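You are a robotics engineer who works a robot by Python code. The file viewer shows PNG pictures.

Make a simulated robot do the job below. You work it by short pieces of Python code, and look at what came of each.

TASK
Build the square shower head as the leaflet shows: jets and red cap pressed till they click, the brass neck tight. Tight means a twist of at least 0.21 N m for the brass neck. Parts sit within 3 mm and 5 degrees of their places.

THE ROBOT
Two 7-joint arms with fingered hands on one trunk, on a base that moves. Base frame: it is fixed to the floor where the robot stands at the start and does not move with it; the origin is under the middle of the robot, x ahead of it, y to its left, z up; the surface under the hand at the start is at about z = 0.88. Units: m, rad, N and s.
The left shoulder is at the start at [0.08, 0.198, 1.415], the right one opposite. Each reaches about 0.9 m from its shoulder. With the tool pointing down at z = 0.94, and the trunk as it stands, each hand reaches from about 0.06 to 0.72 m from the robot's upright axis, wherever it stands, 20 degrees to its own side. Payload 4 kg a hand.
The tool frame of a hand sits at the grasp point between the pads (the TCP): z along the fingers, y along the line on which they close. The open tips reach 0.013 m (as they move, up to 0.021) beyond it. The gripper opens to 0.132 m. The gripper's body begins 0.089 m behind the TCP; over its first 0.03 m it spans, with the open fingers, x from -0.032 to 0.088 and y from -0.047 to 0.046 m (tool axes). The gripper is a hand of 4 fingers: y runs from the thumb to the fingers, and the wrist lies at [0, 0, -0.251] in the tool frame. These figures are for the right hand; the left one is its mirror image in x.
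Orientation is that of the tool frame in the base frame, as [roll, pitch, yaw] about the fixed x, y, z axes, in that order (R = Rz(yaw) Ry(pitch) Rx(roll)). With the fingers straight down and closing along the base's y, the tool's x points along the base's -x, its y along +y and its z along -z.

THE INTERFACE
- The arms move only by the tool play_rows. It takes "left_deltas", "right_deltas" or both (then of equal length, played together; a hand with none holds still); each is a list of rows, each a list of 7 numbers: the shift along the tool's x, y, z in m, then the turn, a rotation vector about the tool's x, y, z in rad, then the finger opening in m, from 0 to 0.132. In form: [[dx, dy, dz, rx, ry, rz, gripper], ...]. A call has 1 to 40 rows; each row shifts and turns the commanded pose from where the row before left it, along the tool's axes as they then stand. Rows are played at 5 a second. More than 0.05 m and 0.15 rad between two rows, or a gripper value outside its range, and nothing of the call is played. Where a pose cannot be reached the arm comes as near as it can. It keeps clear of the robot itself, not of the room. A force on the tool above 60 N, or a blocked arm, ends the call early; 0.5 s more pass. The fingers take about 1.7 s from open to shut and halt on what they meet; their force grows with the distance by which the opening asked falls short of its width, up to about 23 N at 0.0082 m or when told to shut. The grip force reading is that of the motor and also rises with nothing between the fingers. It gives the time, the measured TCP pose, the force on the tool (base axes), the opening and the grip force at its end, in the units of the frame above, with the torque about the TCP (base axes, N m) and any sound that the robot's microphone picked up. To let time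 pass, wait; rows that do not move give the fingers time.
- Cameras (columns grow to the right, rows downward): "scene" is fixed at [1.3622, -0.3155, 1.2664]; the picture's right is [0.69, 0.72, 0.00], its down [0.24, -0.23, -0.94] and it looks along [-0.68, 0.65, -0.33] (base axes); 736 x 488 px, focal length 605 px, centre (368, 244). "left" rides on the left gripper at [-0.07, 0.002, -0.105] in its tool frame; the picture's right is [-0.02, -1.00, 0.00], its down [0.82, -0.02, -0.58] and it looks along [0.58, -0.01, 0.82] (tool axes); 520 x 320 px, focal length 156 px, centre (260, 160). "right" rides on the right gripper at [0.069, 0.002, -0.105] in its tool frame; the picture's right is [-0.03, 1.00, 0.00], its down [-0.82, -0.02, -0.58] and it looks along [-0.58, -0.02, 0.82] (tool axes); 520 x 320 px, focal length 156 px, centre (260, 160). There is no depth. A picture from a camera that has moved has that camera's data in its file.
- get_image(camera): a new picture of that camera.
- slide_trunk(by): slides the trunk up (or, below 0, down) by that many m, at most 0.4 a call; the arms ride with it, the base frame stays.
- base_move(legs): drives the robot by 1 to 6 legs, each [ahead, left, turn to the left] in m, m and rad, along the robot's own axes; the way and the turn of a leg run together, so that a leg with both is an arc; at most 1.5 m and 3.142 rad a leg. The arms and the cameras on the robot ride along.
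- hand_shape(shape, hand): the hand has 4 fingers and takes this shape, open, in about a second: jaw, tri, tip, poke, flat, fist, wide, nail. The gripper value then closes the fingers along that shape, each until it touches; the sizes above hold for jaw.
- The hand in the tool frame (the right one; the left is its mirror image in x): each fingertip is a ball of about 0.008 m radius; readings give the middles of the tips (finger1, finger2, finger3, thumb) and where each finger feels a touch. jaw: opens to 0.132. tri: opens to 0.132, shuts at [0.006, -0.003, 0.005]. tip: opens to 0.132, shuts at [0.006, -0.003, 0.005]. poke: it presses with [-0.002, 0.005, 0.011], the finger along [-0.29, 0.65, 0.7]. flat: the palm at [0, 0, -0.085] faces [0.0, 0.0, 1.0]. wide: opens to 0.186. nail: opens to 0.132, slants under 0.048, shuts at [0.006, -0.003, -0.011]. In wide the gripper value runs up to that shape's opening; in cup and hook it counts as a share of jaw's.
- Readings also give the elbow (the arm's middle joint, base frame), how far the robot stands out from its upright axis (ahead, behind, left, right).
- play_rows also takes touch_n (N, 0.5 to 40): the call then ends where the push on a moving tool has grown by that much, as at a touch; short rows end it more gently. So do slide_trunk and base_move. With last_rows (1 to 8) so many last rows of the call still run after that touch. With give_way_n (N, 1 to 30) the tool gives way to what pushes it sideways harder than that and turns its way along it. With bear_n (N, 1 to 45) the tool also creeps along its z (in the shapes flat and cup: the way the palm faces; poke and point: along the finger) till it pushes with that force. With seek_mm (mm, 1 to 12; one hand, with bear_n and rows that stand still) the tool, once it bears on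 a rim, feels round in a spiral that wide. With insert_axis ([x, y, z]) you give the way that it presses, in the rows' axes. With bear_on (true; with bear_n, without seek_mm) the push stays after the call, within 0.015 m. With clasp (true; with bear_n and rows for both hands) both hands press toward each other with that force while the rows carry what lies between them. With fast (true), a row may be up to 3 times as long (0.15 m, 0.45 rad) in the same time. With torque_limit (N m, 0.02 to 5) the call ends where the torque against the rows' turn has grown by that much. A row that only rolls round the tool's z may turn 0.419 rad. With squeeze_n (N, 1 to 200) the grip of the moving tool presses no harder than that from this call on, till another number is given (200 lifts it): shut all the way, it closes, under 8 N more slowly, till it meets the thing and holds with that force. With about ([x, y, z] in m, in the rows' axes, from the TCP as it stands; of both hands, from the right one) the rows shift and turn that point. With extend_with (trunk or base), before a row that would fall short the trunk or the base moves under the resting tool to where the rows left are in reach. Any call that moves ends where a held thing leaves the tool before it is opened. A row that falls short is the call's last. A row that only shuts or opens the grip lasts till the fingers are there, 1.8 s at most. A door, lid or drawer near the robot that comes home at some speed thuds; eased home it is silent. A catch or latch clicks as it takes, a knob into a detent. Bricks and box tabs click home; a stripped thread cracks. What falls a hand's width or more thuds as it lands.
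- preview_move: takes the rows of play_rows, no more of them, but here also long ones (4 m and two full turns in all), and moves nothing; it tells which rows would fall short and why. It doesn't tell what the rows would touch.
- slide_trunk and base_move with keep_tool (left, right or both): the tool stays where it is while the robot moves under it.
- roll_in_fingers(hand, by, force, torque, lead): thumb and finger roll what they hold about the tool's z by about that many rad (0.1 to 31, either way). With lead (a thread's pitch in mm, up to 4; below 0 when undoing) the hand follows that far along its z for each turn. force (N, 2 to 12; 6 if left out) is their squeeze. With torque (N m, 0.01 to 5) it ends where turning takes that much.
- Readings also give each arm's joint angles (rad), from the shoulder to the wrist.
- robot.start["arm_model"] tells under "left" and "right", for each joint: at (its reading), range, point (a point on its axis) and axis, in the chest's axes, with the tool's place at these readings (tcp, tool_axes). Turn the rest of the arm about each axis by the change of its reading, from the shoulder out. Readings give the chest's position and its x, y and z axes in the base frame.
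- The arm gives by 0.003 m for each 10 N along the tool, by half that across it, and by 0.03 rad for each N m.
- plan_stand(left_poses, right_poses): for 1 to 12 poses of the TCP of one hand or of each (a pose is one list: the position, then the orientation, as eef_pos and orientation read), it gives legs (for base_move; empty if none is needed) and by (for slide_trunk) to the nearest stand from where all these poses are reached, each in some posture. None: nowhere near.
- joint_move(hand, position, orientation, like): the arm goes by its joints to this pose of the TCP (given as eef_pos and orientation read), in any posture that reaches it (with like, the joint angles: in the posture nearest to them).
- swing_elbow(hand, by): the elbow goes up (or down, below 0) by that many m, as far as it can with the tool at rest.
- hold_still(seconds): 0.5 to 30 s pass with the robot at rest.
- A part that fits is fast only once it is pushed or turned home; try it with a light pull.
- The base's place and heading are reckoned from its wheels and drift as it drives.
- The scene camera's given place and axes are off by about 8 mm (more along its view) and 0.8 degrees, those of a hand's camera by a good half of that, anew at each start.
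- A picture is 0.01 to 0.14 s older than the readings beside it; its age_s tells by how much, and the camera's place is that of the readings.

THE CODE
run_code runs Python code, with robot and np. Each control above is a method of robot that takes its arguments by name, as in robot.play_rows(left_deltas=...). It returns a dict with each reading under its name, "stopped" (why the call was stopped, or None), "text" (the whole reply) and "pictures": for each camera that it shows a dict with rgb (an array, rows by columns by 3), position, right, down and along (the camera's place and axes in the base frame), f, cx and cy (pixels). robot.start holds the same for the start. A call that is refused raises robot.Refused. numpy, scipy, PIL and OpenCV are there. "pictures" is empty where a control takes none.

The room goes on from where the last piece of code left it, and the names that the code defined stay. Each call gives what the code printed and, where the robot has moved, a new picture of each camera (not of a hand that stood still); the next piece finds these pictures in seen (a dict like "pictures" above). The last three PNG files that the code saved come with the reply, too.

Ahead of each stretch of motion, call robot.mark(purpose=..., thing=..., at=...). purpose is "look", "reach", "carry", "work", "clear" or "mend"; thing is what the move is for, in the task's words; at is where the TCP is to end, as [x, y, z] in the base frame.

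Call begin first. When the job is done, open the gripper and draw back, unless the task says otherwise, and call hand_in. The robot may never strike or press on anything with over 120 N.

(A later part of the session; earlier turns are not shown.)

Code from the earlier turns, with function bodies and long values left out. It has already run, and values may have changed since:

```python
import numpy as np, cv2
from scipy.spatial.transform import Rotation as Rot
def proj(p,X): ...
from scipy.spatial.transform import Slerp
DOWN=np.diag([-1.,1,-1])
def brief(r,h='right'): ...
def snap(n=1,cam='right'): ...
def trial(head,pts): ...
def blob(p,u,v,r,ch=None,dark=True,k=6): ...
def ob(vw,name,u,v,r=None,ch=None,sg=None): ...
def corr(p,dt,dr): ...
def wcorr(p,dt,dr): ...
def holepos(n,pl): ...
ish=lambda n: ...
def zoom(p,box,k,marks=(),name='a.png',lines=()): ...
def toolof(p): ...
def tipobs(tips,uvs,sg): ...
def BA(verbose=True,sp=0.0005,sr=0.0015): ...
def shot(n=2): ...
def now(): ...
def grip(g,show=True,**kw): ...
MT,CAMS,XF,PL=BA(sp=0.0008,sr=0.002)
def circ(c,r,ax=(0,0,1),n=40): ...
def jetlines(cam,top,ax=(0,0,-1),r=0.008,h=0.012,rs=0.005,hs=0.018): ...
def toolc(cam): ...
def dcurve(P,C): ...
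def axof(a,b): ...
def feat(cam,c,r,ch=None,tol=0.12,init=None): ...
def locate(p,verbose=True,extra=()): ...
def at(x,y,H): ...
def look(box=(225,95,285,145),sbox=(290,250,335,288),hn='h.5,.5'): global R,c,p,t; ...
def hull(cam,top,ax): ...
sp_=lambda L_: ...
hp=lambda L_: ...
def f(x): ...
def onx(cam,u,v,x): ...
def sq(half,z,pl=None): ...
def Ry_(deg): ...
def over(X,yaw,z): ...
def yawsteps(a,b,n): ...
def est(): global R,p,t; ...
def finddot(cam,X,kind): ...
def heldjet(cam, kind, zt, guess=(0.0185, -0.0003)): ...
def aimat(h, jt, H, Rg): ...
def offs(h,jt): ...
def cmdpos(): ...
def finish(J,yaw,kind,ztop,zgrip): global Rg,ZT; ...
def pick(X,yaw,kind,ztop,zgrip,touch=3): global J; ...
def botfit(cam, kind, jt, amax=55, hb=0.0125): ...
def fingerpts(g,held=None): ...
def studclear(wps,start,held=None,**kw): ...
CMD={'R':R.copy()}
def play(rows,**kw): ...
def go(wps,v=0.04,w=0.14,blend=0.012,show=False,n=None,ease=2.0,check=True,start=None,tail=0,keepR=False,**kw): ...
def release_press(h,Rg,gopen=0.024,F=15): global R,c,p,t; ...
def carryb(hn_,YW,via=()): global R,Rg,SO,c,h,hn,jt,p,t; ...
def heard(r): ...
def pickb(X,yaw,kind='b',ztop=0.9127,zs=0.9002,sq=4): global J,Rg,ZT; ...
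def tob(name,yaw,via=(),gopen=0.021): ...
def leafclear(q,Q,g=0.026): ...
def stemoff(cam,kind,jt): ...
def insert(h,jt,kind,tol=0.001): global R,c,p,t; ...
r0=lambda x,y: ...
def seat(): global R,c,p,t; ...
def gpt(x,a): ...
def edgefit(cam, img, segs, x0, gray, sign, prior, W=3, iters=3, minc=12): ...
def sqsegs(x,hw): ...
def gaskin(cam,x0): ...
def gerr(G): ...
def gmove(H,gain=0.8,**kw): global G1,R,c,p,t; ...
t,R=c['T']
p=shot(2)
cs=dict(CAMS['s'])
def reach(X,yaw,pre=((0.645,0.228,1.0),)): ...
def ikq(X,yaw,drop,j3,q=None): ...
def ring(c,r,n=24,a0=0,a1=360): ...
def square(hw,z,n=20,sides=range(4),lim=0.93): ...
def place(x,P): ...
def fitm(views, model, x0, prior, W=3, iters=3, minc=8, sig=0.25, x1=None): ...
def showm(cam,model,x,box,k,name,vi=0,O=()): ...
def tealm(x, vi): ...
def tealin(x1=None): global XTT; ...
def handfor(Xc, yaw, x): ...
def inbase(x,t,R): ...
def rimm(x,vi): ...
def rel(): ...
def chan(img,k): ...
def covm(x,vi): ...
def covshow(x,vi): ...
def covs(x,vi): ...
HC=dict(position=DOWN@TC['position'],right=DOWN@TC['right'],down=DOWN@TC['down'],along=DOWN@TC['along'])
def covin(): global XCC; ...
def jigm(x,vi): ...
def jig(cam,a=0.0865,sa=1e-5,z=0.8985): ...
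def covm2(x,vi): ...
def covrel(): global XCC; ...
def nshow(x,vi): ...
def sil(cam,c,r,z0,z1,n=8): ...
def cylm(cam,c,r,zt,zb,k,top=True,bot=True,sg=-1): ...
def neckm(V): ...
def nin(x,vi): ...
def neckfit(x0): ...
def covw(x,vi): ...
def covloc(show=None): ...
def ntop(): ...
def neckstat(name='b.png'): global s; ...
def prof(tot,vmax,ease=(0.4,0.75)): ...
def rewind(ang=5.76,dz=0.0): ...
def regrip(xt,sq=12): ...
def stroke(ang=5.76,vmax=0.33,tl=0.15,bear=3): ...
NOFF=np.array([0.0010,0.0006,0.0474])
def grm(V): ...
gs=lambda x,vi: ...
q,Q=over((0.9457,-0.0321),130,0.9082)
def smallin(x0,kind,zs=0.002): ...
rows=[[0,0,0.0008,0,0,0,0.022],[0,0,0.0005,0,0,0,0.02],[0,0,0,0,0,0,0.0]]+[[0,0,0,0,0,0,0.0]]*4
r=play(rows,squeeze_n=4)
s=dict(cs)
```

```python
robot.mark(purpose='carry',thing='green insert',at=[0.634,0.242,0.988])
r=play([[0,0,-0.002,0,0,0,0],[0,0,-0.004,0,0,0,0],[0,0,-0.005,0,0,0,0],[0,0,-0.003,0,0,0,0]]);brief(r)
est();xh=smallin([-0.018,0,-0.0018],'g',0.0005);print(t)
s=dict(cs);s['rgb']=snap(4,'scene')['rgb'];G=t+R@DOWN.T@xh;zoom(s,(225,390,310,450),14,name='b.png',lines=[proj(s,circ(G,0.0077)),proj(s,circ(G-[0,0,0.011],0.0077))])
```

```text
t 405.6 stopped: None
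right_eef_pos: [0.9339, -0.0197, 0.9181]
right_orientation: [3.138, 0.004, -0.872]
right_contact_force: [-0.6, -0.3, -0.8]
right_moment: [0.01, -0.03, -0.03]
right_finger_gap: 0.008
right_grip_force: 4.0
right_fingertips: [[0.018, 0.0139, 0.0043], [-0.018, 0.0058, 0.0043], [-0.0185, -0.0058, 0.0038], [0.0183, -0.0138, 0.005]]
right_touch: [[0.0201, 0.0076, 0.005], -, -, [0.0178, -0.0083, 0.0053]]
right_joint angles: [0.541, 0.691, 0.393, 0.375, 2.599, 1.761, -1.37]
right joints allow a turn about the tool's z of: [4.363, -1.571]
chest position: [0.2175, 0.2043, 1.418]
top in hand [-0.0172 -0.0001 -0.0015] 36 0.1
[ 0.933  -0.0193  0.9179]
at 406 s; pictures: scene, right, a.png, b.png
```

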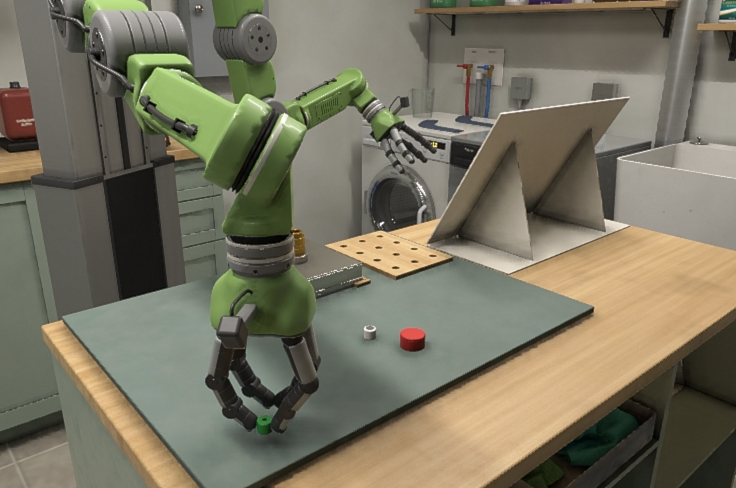

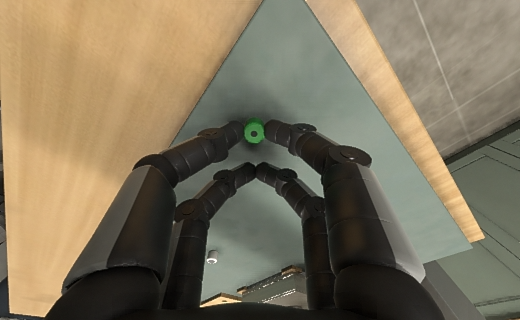

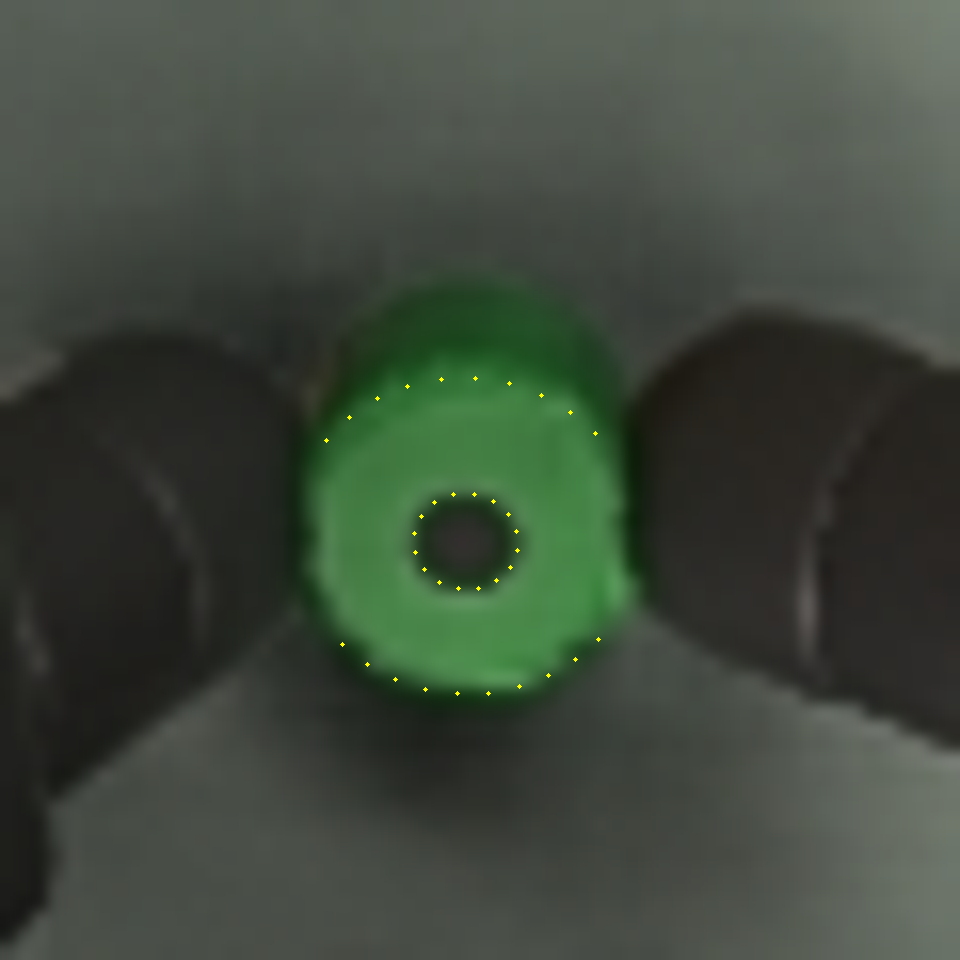

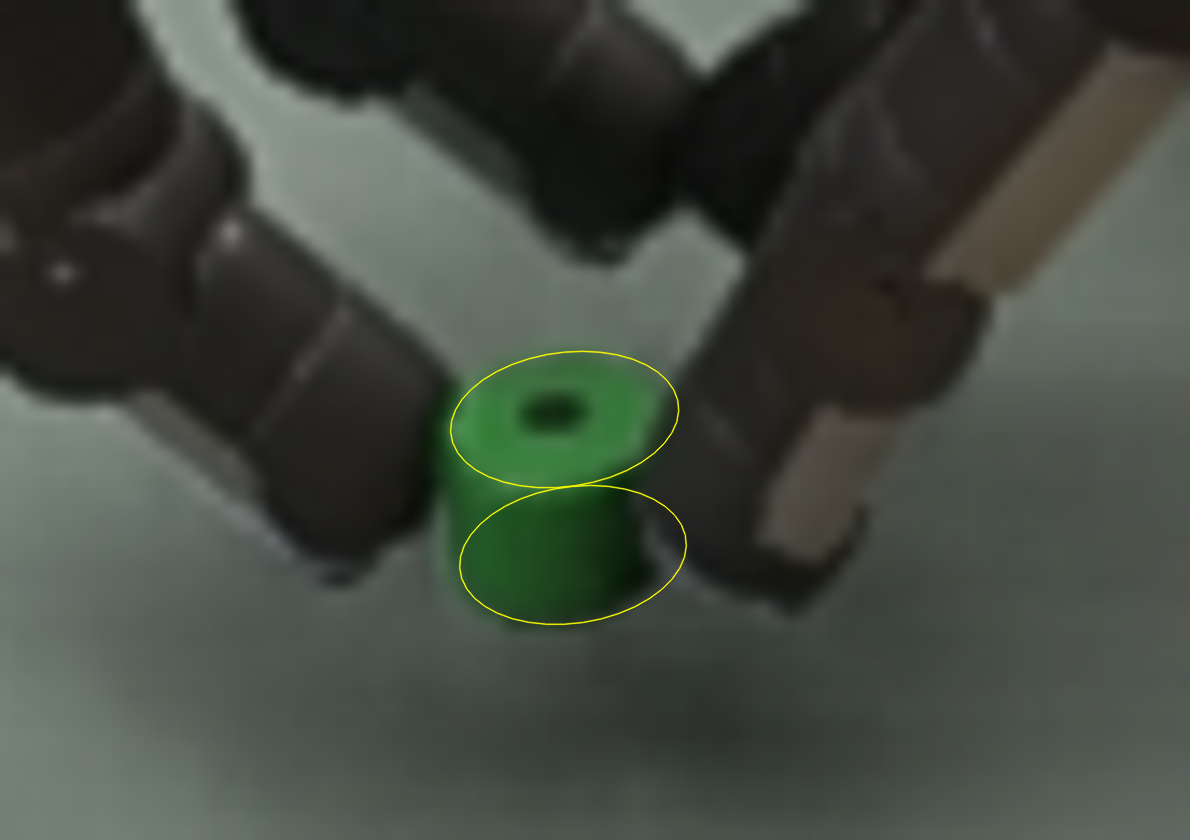

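```python
CMD['R']=Slerp([0,1],Rot.from_matrix([CMD['R'],R])) (0.5).as_matrix()
NECK=np.array([0.6457,0.2281,0.9755]);Q=Ry_(135);GB=xh+[0,0,-0.0113]
q=NECK+[0,0,0.0045]-Q@DOWN.T@GB;print(q)
r=go([(t+[-0.01,0.008,0.025],R,0),(q+[0.08,-0.07,0.011],Q,0),(q+[0.006,-0.005,0.008],Q,0),(q,Q,0)],start=(t,R),v=0.032,blend=0.007,ease=3,tail=2);brief(r)
xh=smallin(xh,'g',0.0005);xc=covloc();print(t)
Nn=xc[:3]+NOFF;print('neck',Nn.round(4),'in hand',(DOWN@R.T@(Nn-t)).round(4))
zoom(p,(215,95,295,175),13,name='a.png',lines=[proj(p,circ(Nn,0.0087)),proj(p,circ(Nn,0.0124))])
s=dict(cs);s['rgb']=snap(5,'scene')['rgb'];G=t+R@DOWN.T@xh;zoom(s,(270,200,320,250),20,name='b.png',lines=[proj(s,circ(G,0.0077)),proj(s,circ(Nn,0.0124))])
```

```text
[0.6335 0.2402 0.9928]
t 410.0 stopped: None
right_eef_pos: [0.6347, 0.2418, 0.9939]
right_orientation: [3.137, 0.0, -0.791]
right_contact_force: [0.0, 0.2, -0.5]
right_mean force: [0.14, -0.09, 0.09]
right_moment: [0.03, -0.02, 0.0]
right_finger_gap: 0.0076
right_grip_force: 4.0
right_fingertips: [[0.018, 0.0139, 0.0043], [-0.018, 0.0058, 0.0043], [-0.0185, -0.0058, 0.0038], [0.0183, -0.0138, 0.005]]
right_touch: [[0.0183, 0.0083, 0.0049], -, -, [0.0189, -0.0079, 0.0049]]
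right_joint angles: [-0.201, -0.696, 1.386, 1.21, 2.197, 2.447, -1.114]
right joints allow a turn about the tool's z of: [4.363, -1.92]
chest position: [0.2154, 0.203, 1.4184]
top in hand [-0.0176 -0.0001 -0.0017] 36 0.21
cover seen [0.6451 0.2271 0.9273] [ 0.13 -0.2  -2.94] 118 0.2
[0.634  0.2424 0.9933]
neck [0.6461 0.2277 0.9747] in hand [-0.0191  0.0017 -0.0186]
at 410 s; pictures: scene, right, a.png, b.png
```

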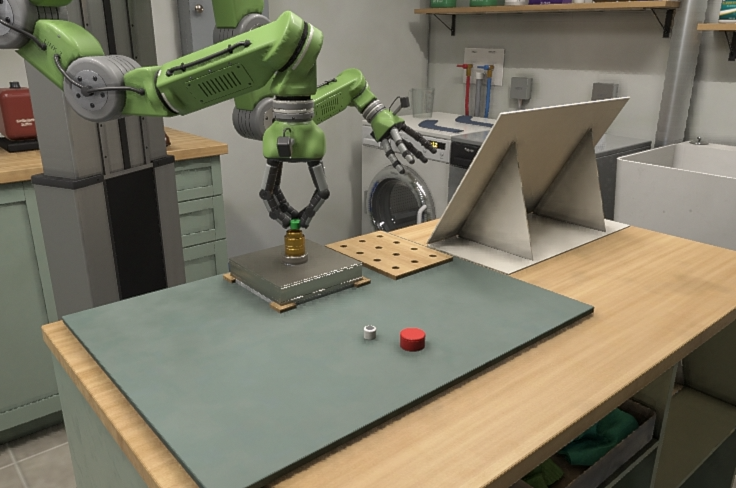

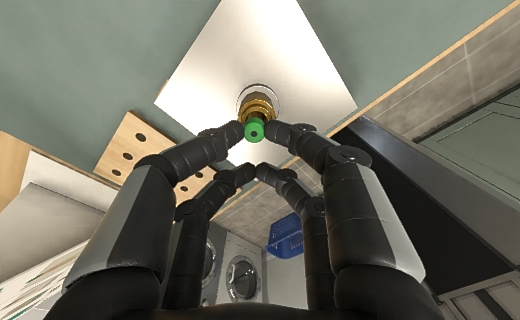

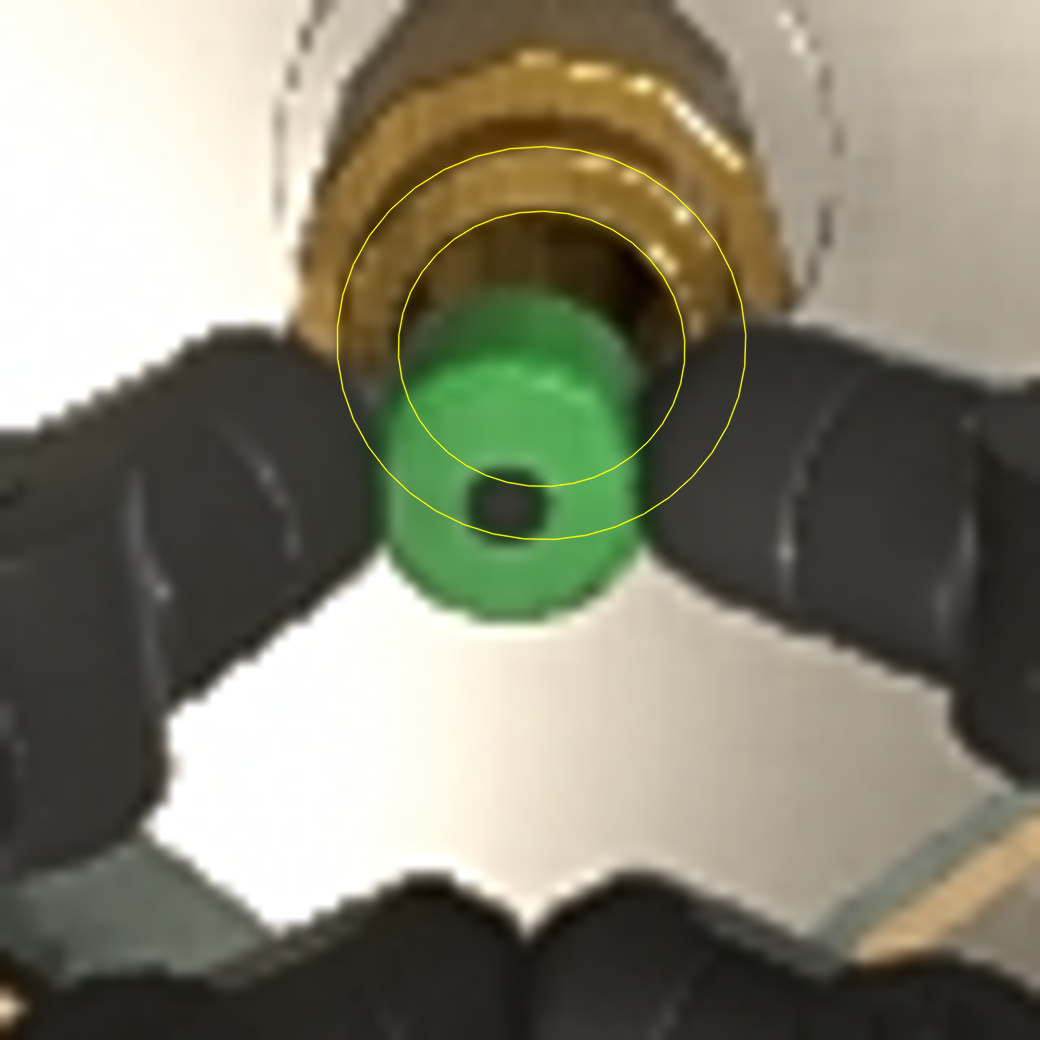

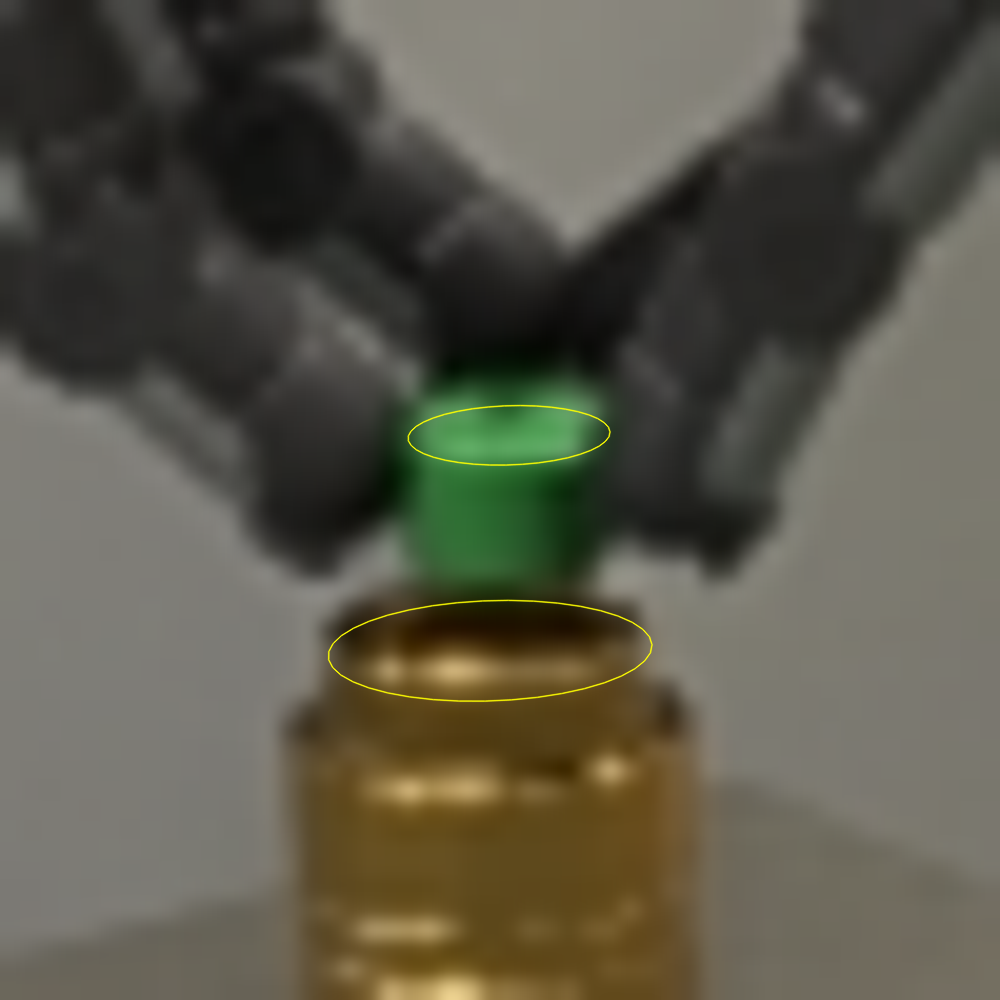

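```python
def mouth(name='a.png'):
    global s
    xc=covloc();Nn=xc[:3]+NOFF;Nh=DOWN@R.T@(Nn-t);cam=dict(p);cam.update(HC)
    m=lambda x,vi:[(*ring([0,0,0],0.0088,16,115,245),'lum',1),(*ring([0,0,0],0.0124,16,130,230),'lum',-1),(*sil(cam,x[:3],0.0155,-0.009,-0.02)[:2],'brass',-1)]
    x,n,e,O=fitm([cam],m,[*Nh,0,0,0],[.002,.002,.0002,1e-4,1e-4,1e-5],W=2);print('mouth in hand: by cover',Nh.round(4),'by rim',x[:3].round(4),n,e)
    showm(cam,m,x,(215,95,295,175),13,name)
    s=dict(cs);s['rgb']=snap(5,'scene')['rgb'];zoom(s,(270,200,320,250),20,name='b.png');return (x[:3]*2+Nh)/3
r=play([[0.0008,0.0008,0.0015,0,0,0,0],[0.0006,0.0006,0.0018,0,0,0,0],[0,0,0,0,0,0,0],[0,0,0,0,0,0,0]]);print(r['stopped'],r['right_mean force'])
xh=smallin(xh,'g',0.0003);Nh=mouth();print((Nh-xh).round(4))
```

```text
None [-0.29, -0.13, 0.02]
top in hand [-0.0176 -0.0001 -0.0017] 36 0.24
cover seen [0.6447 0.227  0.9283] [ 0.16 -0.24 -2.93] 136 0.21
mouth in hand: by cover [-0.0179 -0.0002 -0.015 ] by rim [-0.0176 -0.0002 -0.0151] 47 0.32
[-0.0001 -0.0001 -0.0134]
at 411 s; pictures: scene, right, a.png, b.png
```

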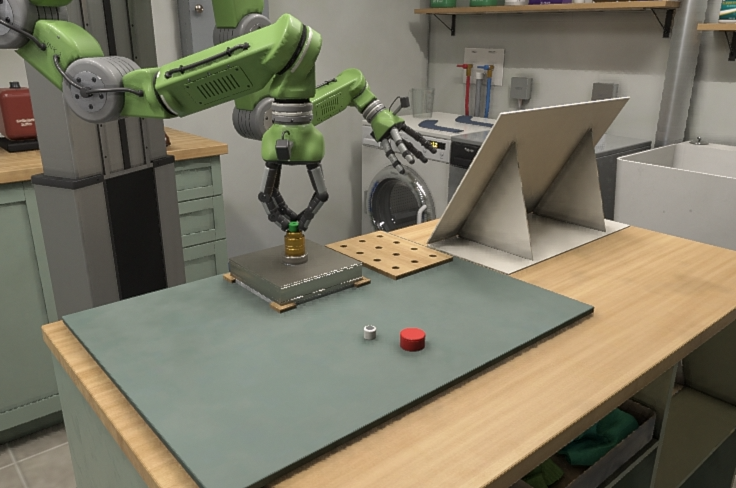

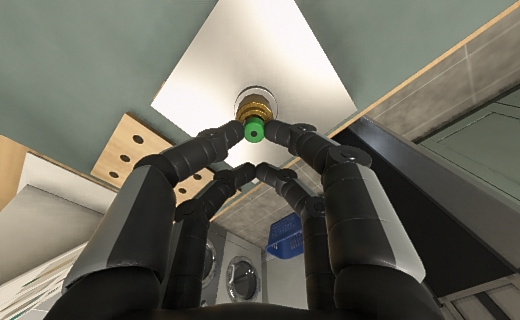

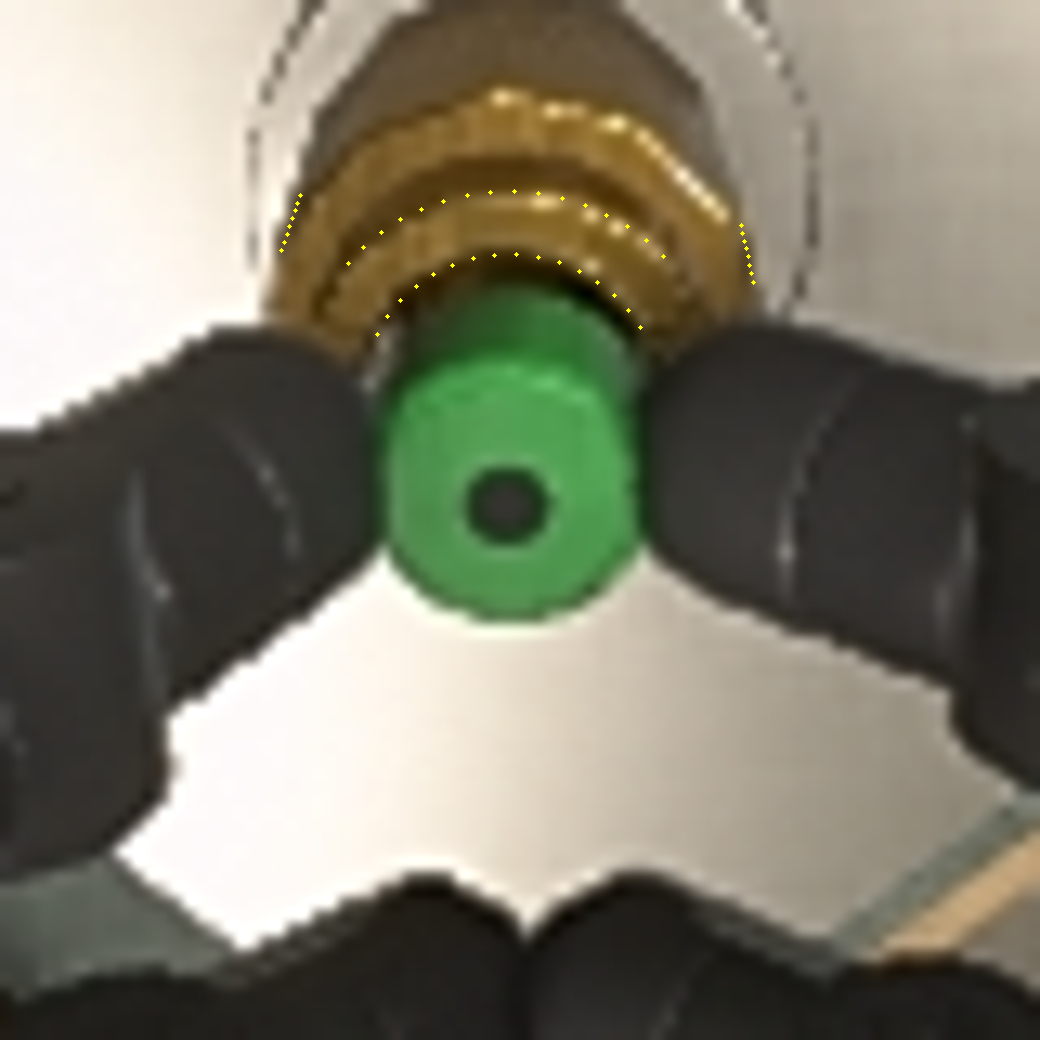

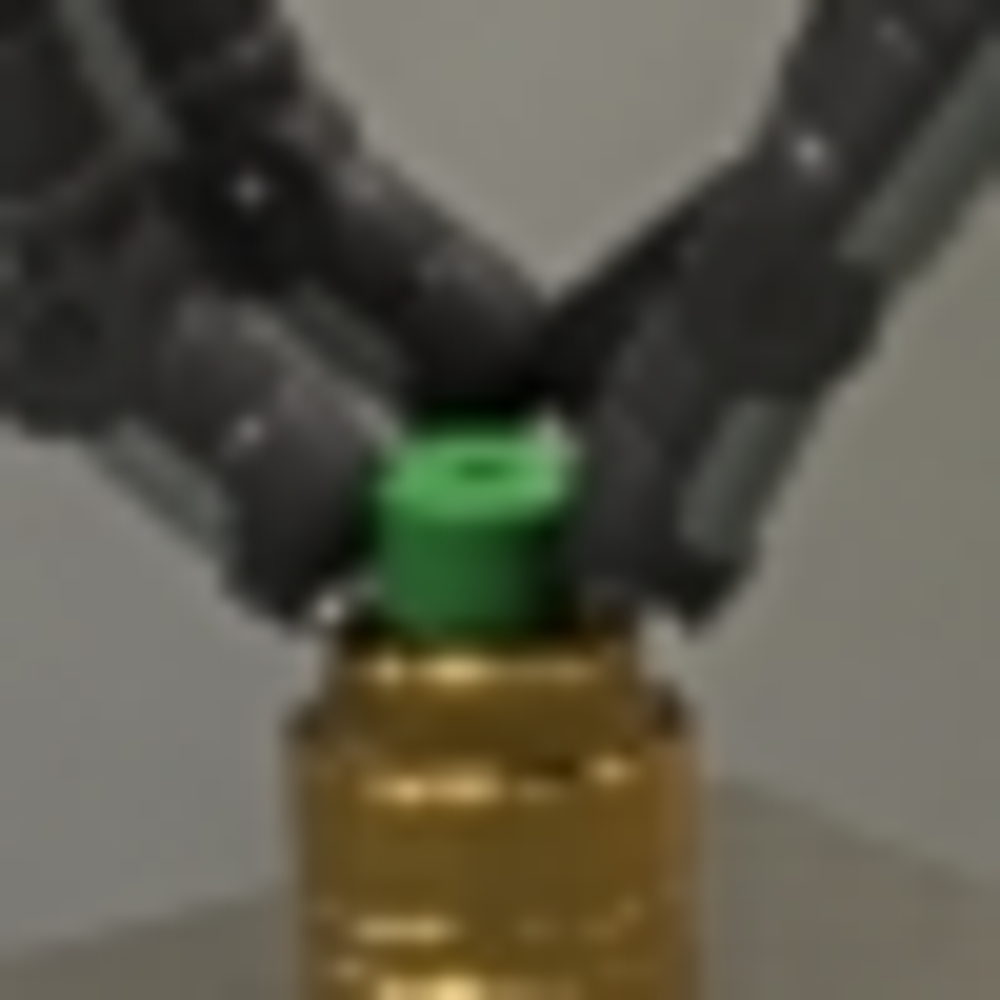

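```python
r=play([[0,0,0.001,0,0,0,0]]*6,touch_n=2.0);brief(r)
xh=smallin(xh,'g',0.0005);Nh=mouth();print((Nh-xh).round(4))
```

```text
t 412.4 stopped: stopped in row 5 (right hand): the force on the tool changed by as much as was asked; the commanded pose now lies on the row's line, as far along as the tool got
right_eef_pos: [0.6342, 0.2398, 0.9878]
right_orientation: [3.137, 0.0, -0.791]
right_contact_force: [-0.3, 0.3, 1.1]
right_moment: [0.0, 0.01, -0.02]
right_finger_gap: 0.0076
right_grip_force: 4.0
right_fingertips: [[0.018, 0.0139, 0.0043], [-0.018, 0.0058, 0.0043], [-0.0185, -0.0058, 0.0038], [0.0183, -0.0138, 0.005]]
right_touch: [[0.0181, 0.0089, 0.0058], -, -, [0.0183, -0.0092, 0.0074]]
right_joint angles: [-0.192, -0.695, 1.363, 1.22, 2.211, 2.428, -1.107]
right joints allow a turn about the tool's z of: [4.363, -1.92]
chest position: [0.2151, 0.203, 1.4184]
stopped in row 5 (right hand): the force on the tool changed by as much as was asked; the commanded pose now lies on the row's line, as far along as the tool got
top in hand [-0.0175  0.0001 -0.0017] 36 0.25
cover seen [0.6447 0.228  0.9273] [ 0.21 -0.18 -2.91] 118 0.21
mouth in hand: by cover [-0.0167 -0.0002 -0.0127] by rim [-0.0166  0.0001 -0.0128] 41 0.3
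[ 0.0009 -0.0002 -0.0111]
at 412 s; pictures: scene, a.png, b.png
```

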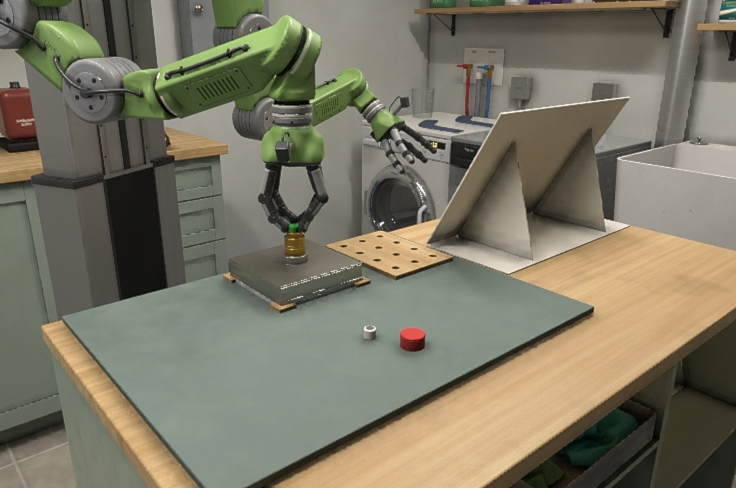

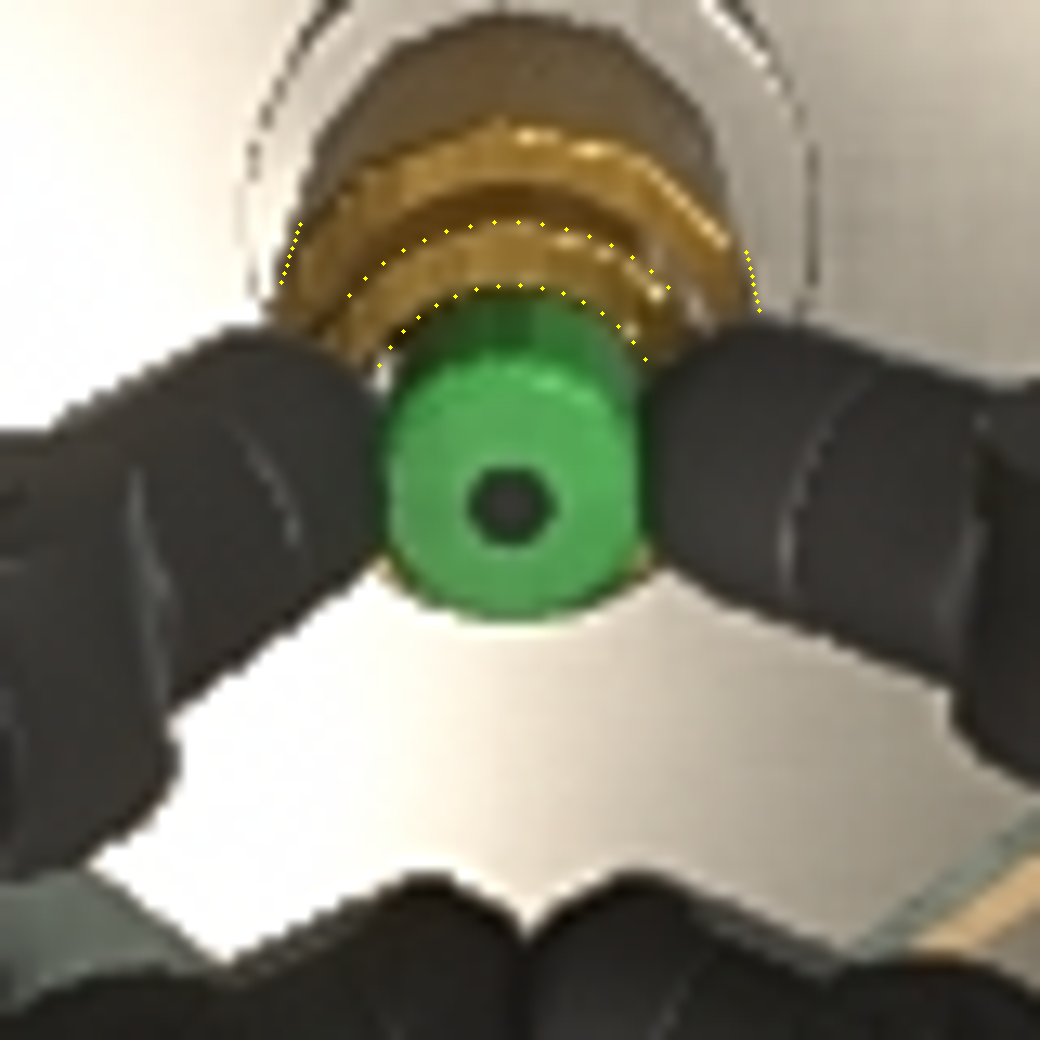

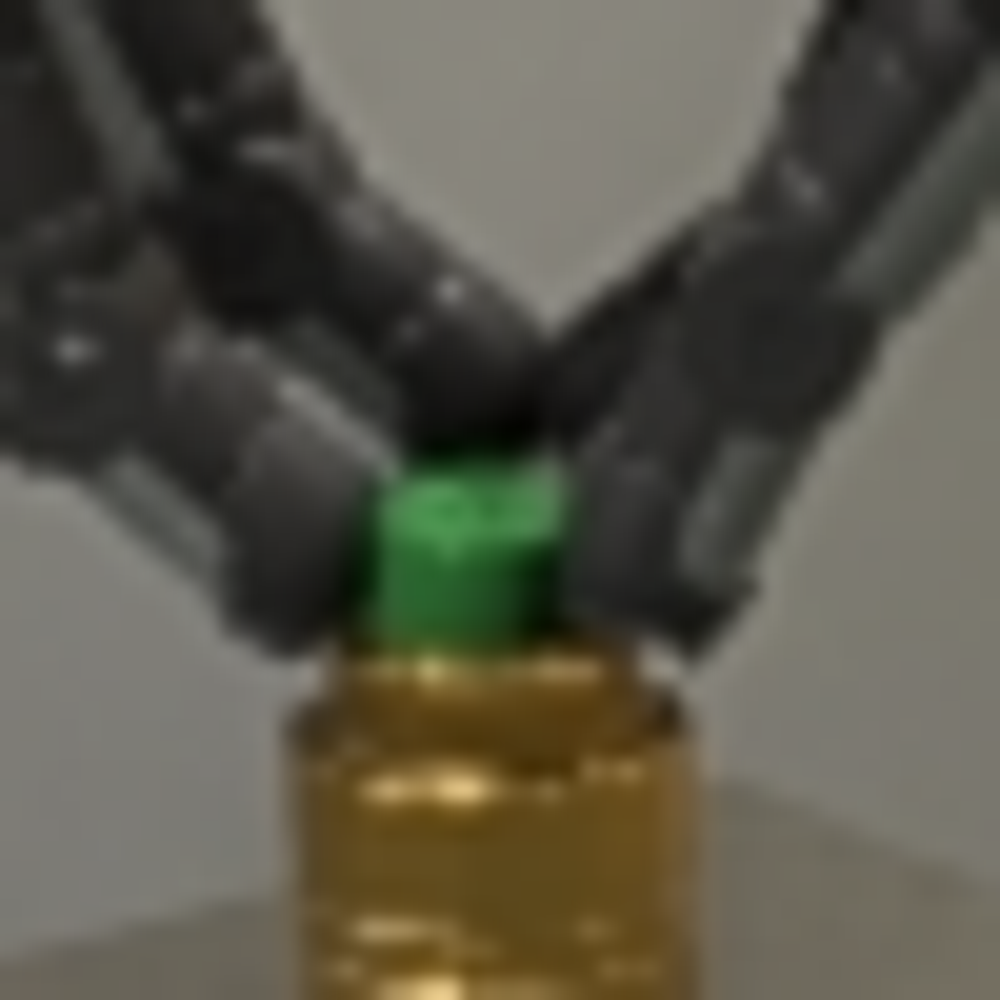

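```python
r=play([[-0.0008,0,0.0002,0,0,0,0],[0,0,0,0,0,0,0],[0,0,0,0,0,0,0]]);brief(r)
xh=smallin(xh,'g',0.0005);Nh=mouth();print((Nh-xh).round(4))
```

```text
t 413.4 stopped: None
right_eef_pos: [0.6344, 0.2388, 0.9889]
right_orientation: [3.137, -0.002, -0.791]
right_contact_force: [0.0, -1.4, 1.8]
right_mean force: [0.63, -0.56, 1.58]
right_moment: [-0.05, -0.03, -0.01]
right_finger_gap: 0.0075
right_grip_force: 4.2
right_fingertips: [[0.018, 0.0139, 0.0043], [-0.018, 0.0058, 0.0043], [-0.0185, -0.0058, 0.0038], [0.0179, -0.0132, 0.0042]]
right_touch: [[0.0179, 0.0082, 0.0073], -, -, [0.0184, -0.0077, 0.0058]]
right_joint angles: [-0.195, -0.695, 1.365, 1.218, 2.21, 2.428, -1.105]
right joints allow a turn about the tool's z of: [4.363, -1.92]
chest position: [0.2153, 0.2028, 1.4184]
top in hand [-0.0176  0.0004 -0.0017] 36 0.15
cover seen [0.6446 0.2267 0.9287] [ 0.18 -0.18 -2.94] 132 0.22
mouth in hand: by cover [-0.0171  0.0001 -0.0129] by rim [-0.0171  0.0002 -0.013 ] 45 0.2
[ 0.0006 -0.0002 -0.0113]
at 413 s; pictures: scene, a.png, b.png
```

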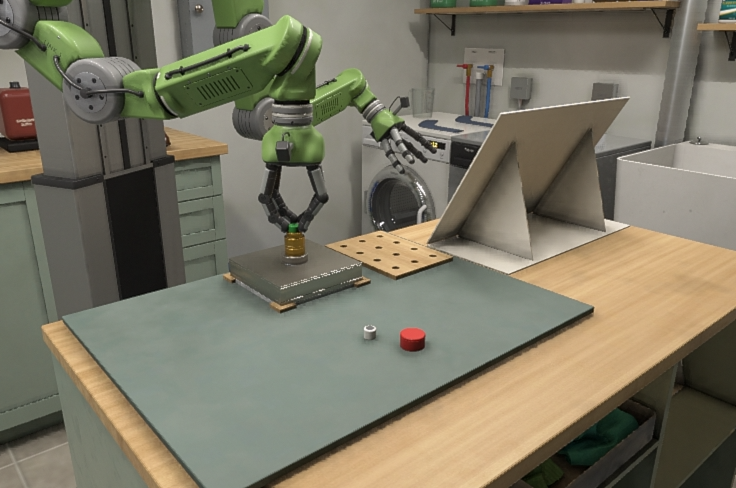

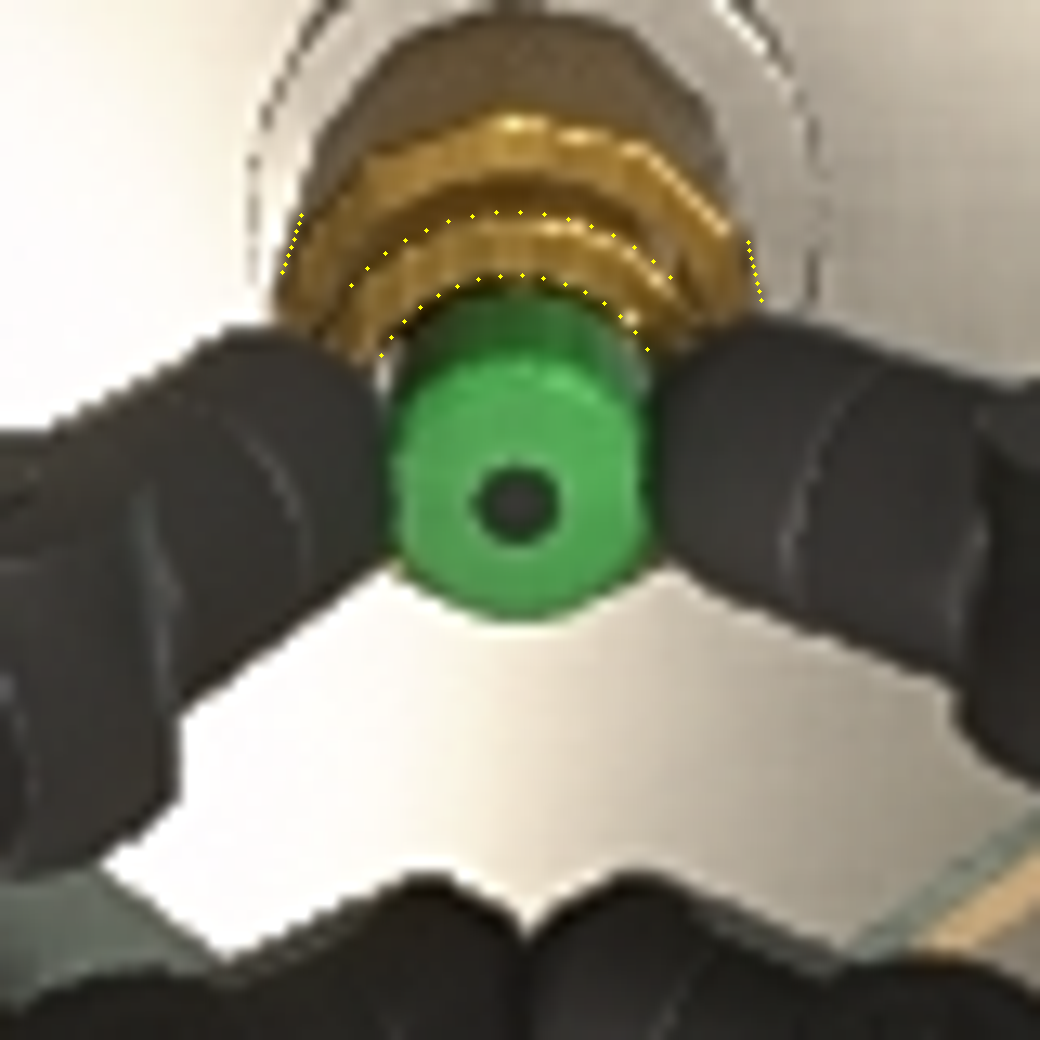

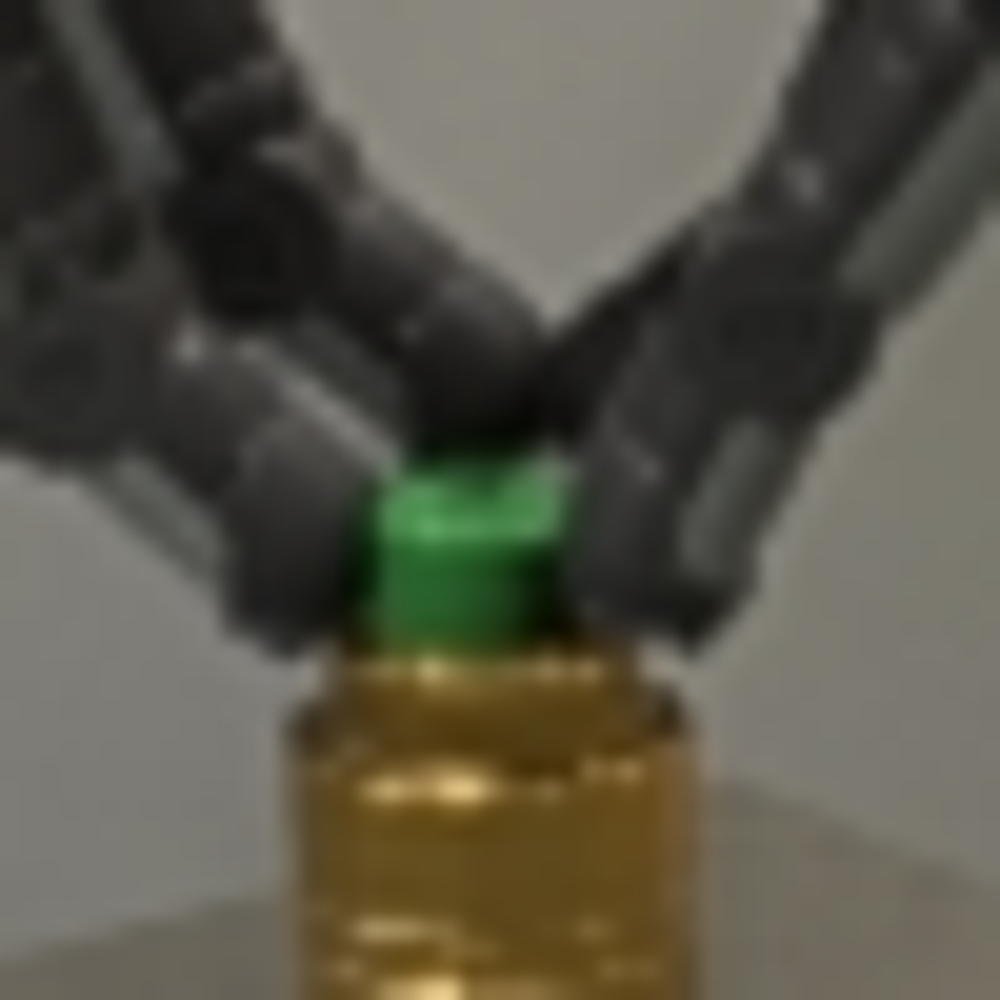

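```python
robot.mark(purpose='clear',thing='green insert',at=[0.634,0.239,0.999])
r=play([[0,0,0,0,0,0,g] for g in (0.012,0.016,0.018,0.02,0.02)]);brief(r)
est();CAMS['w10']=p;zoom(p,(215,95,295,175),13,name='a.png')
s=dict(cs);s['rgb']=snap(5,'scene')['rgb'];zoom(s,(270,200,320,250),20,name='b.png')
```

```text
t 415.1 stopped: None
right_eef_pos: [0.6343, 0.2392, 0.9885]
right_orientation: [3.137, 0.0, -0.791]
right_contact_force: [-0.9, -0.4, 0.5]
right_mean force: [0.23, -0.11, 0.71]
right_moment: [0.02, -0.01, -0.03]
right_finger_gap: 0.0219
right_grip_force: 0.0
right_fingertips: [[0.0178, 0.0179, 0.0062], [-0.0178, 0.0178, 0.0055], [-0.0185, -0.0181, 0.0044], [0.0173, -0.0177, 0.0046]]
right_joint angles: [-0.195, -0.693, 1.363, 1.218, 2.211, 2.426, -1.103]
right joints allow a turn about the tool's z of: [4.363, -1.92]
chest position: [0.2154, 0.203, 1.4184]
at 415 s; pictures: scene, right, a.png, b.png
```

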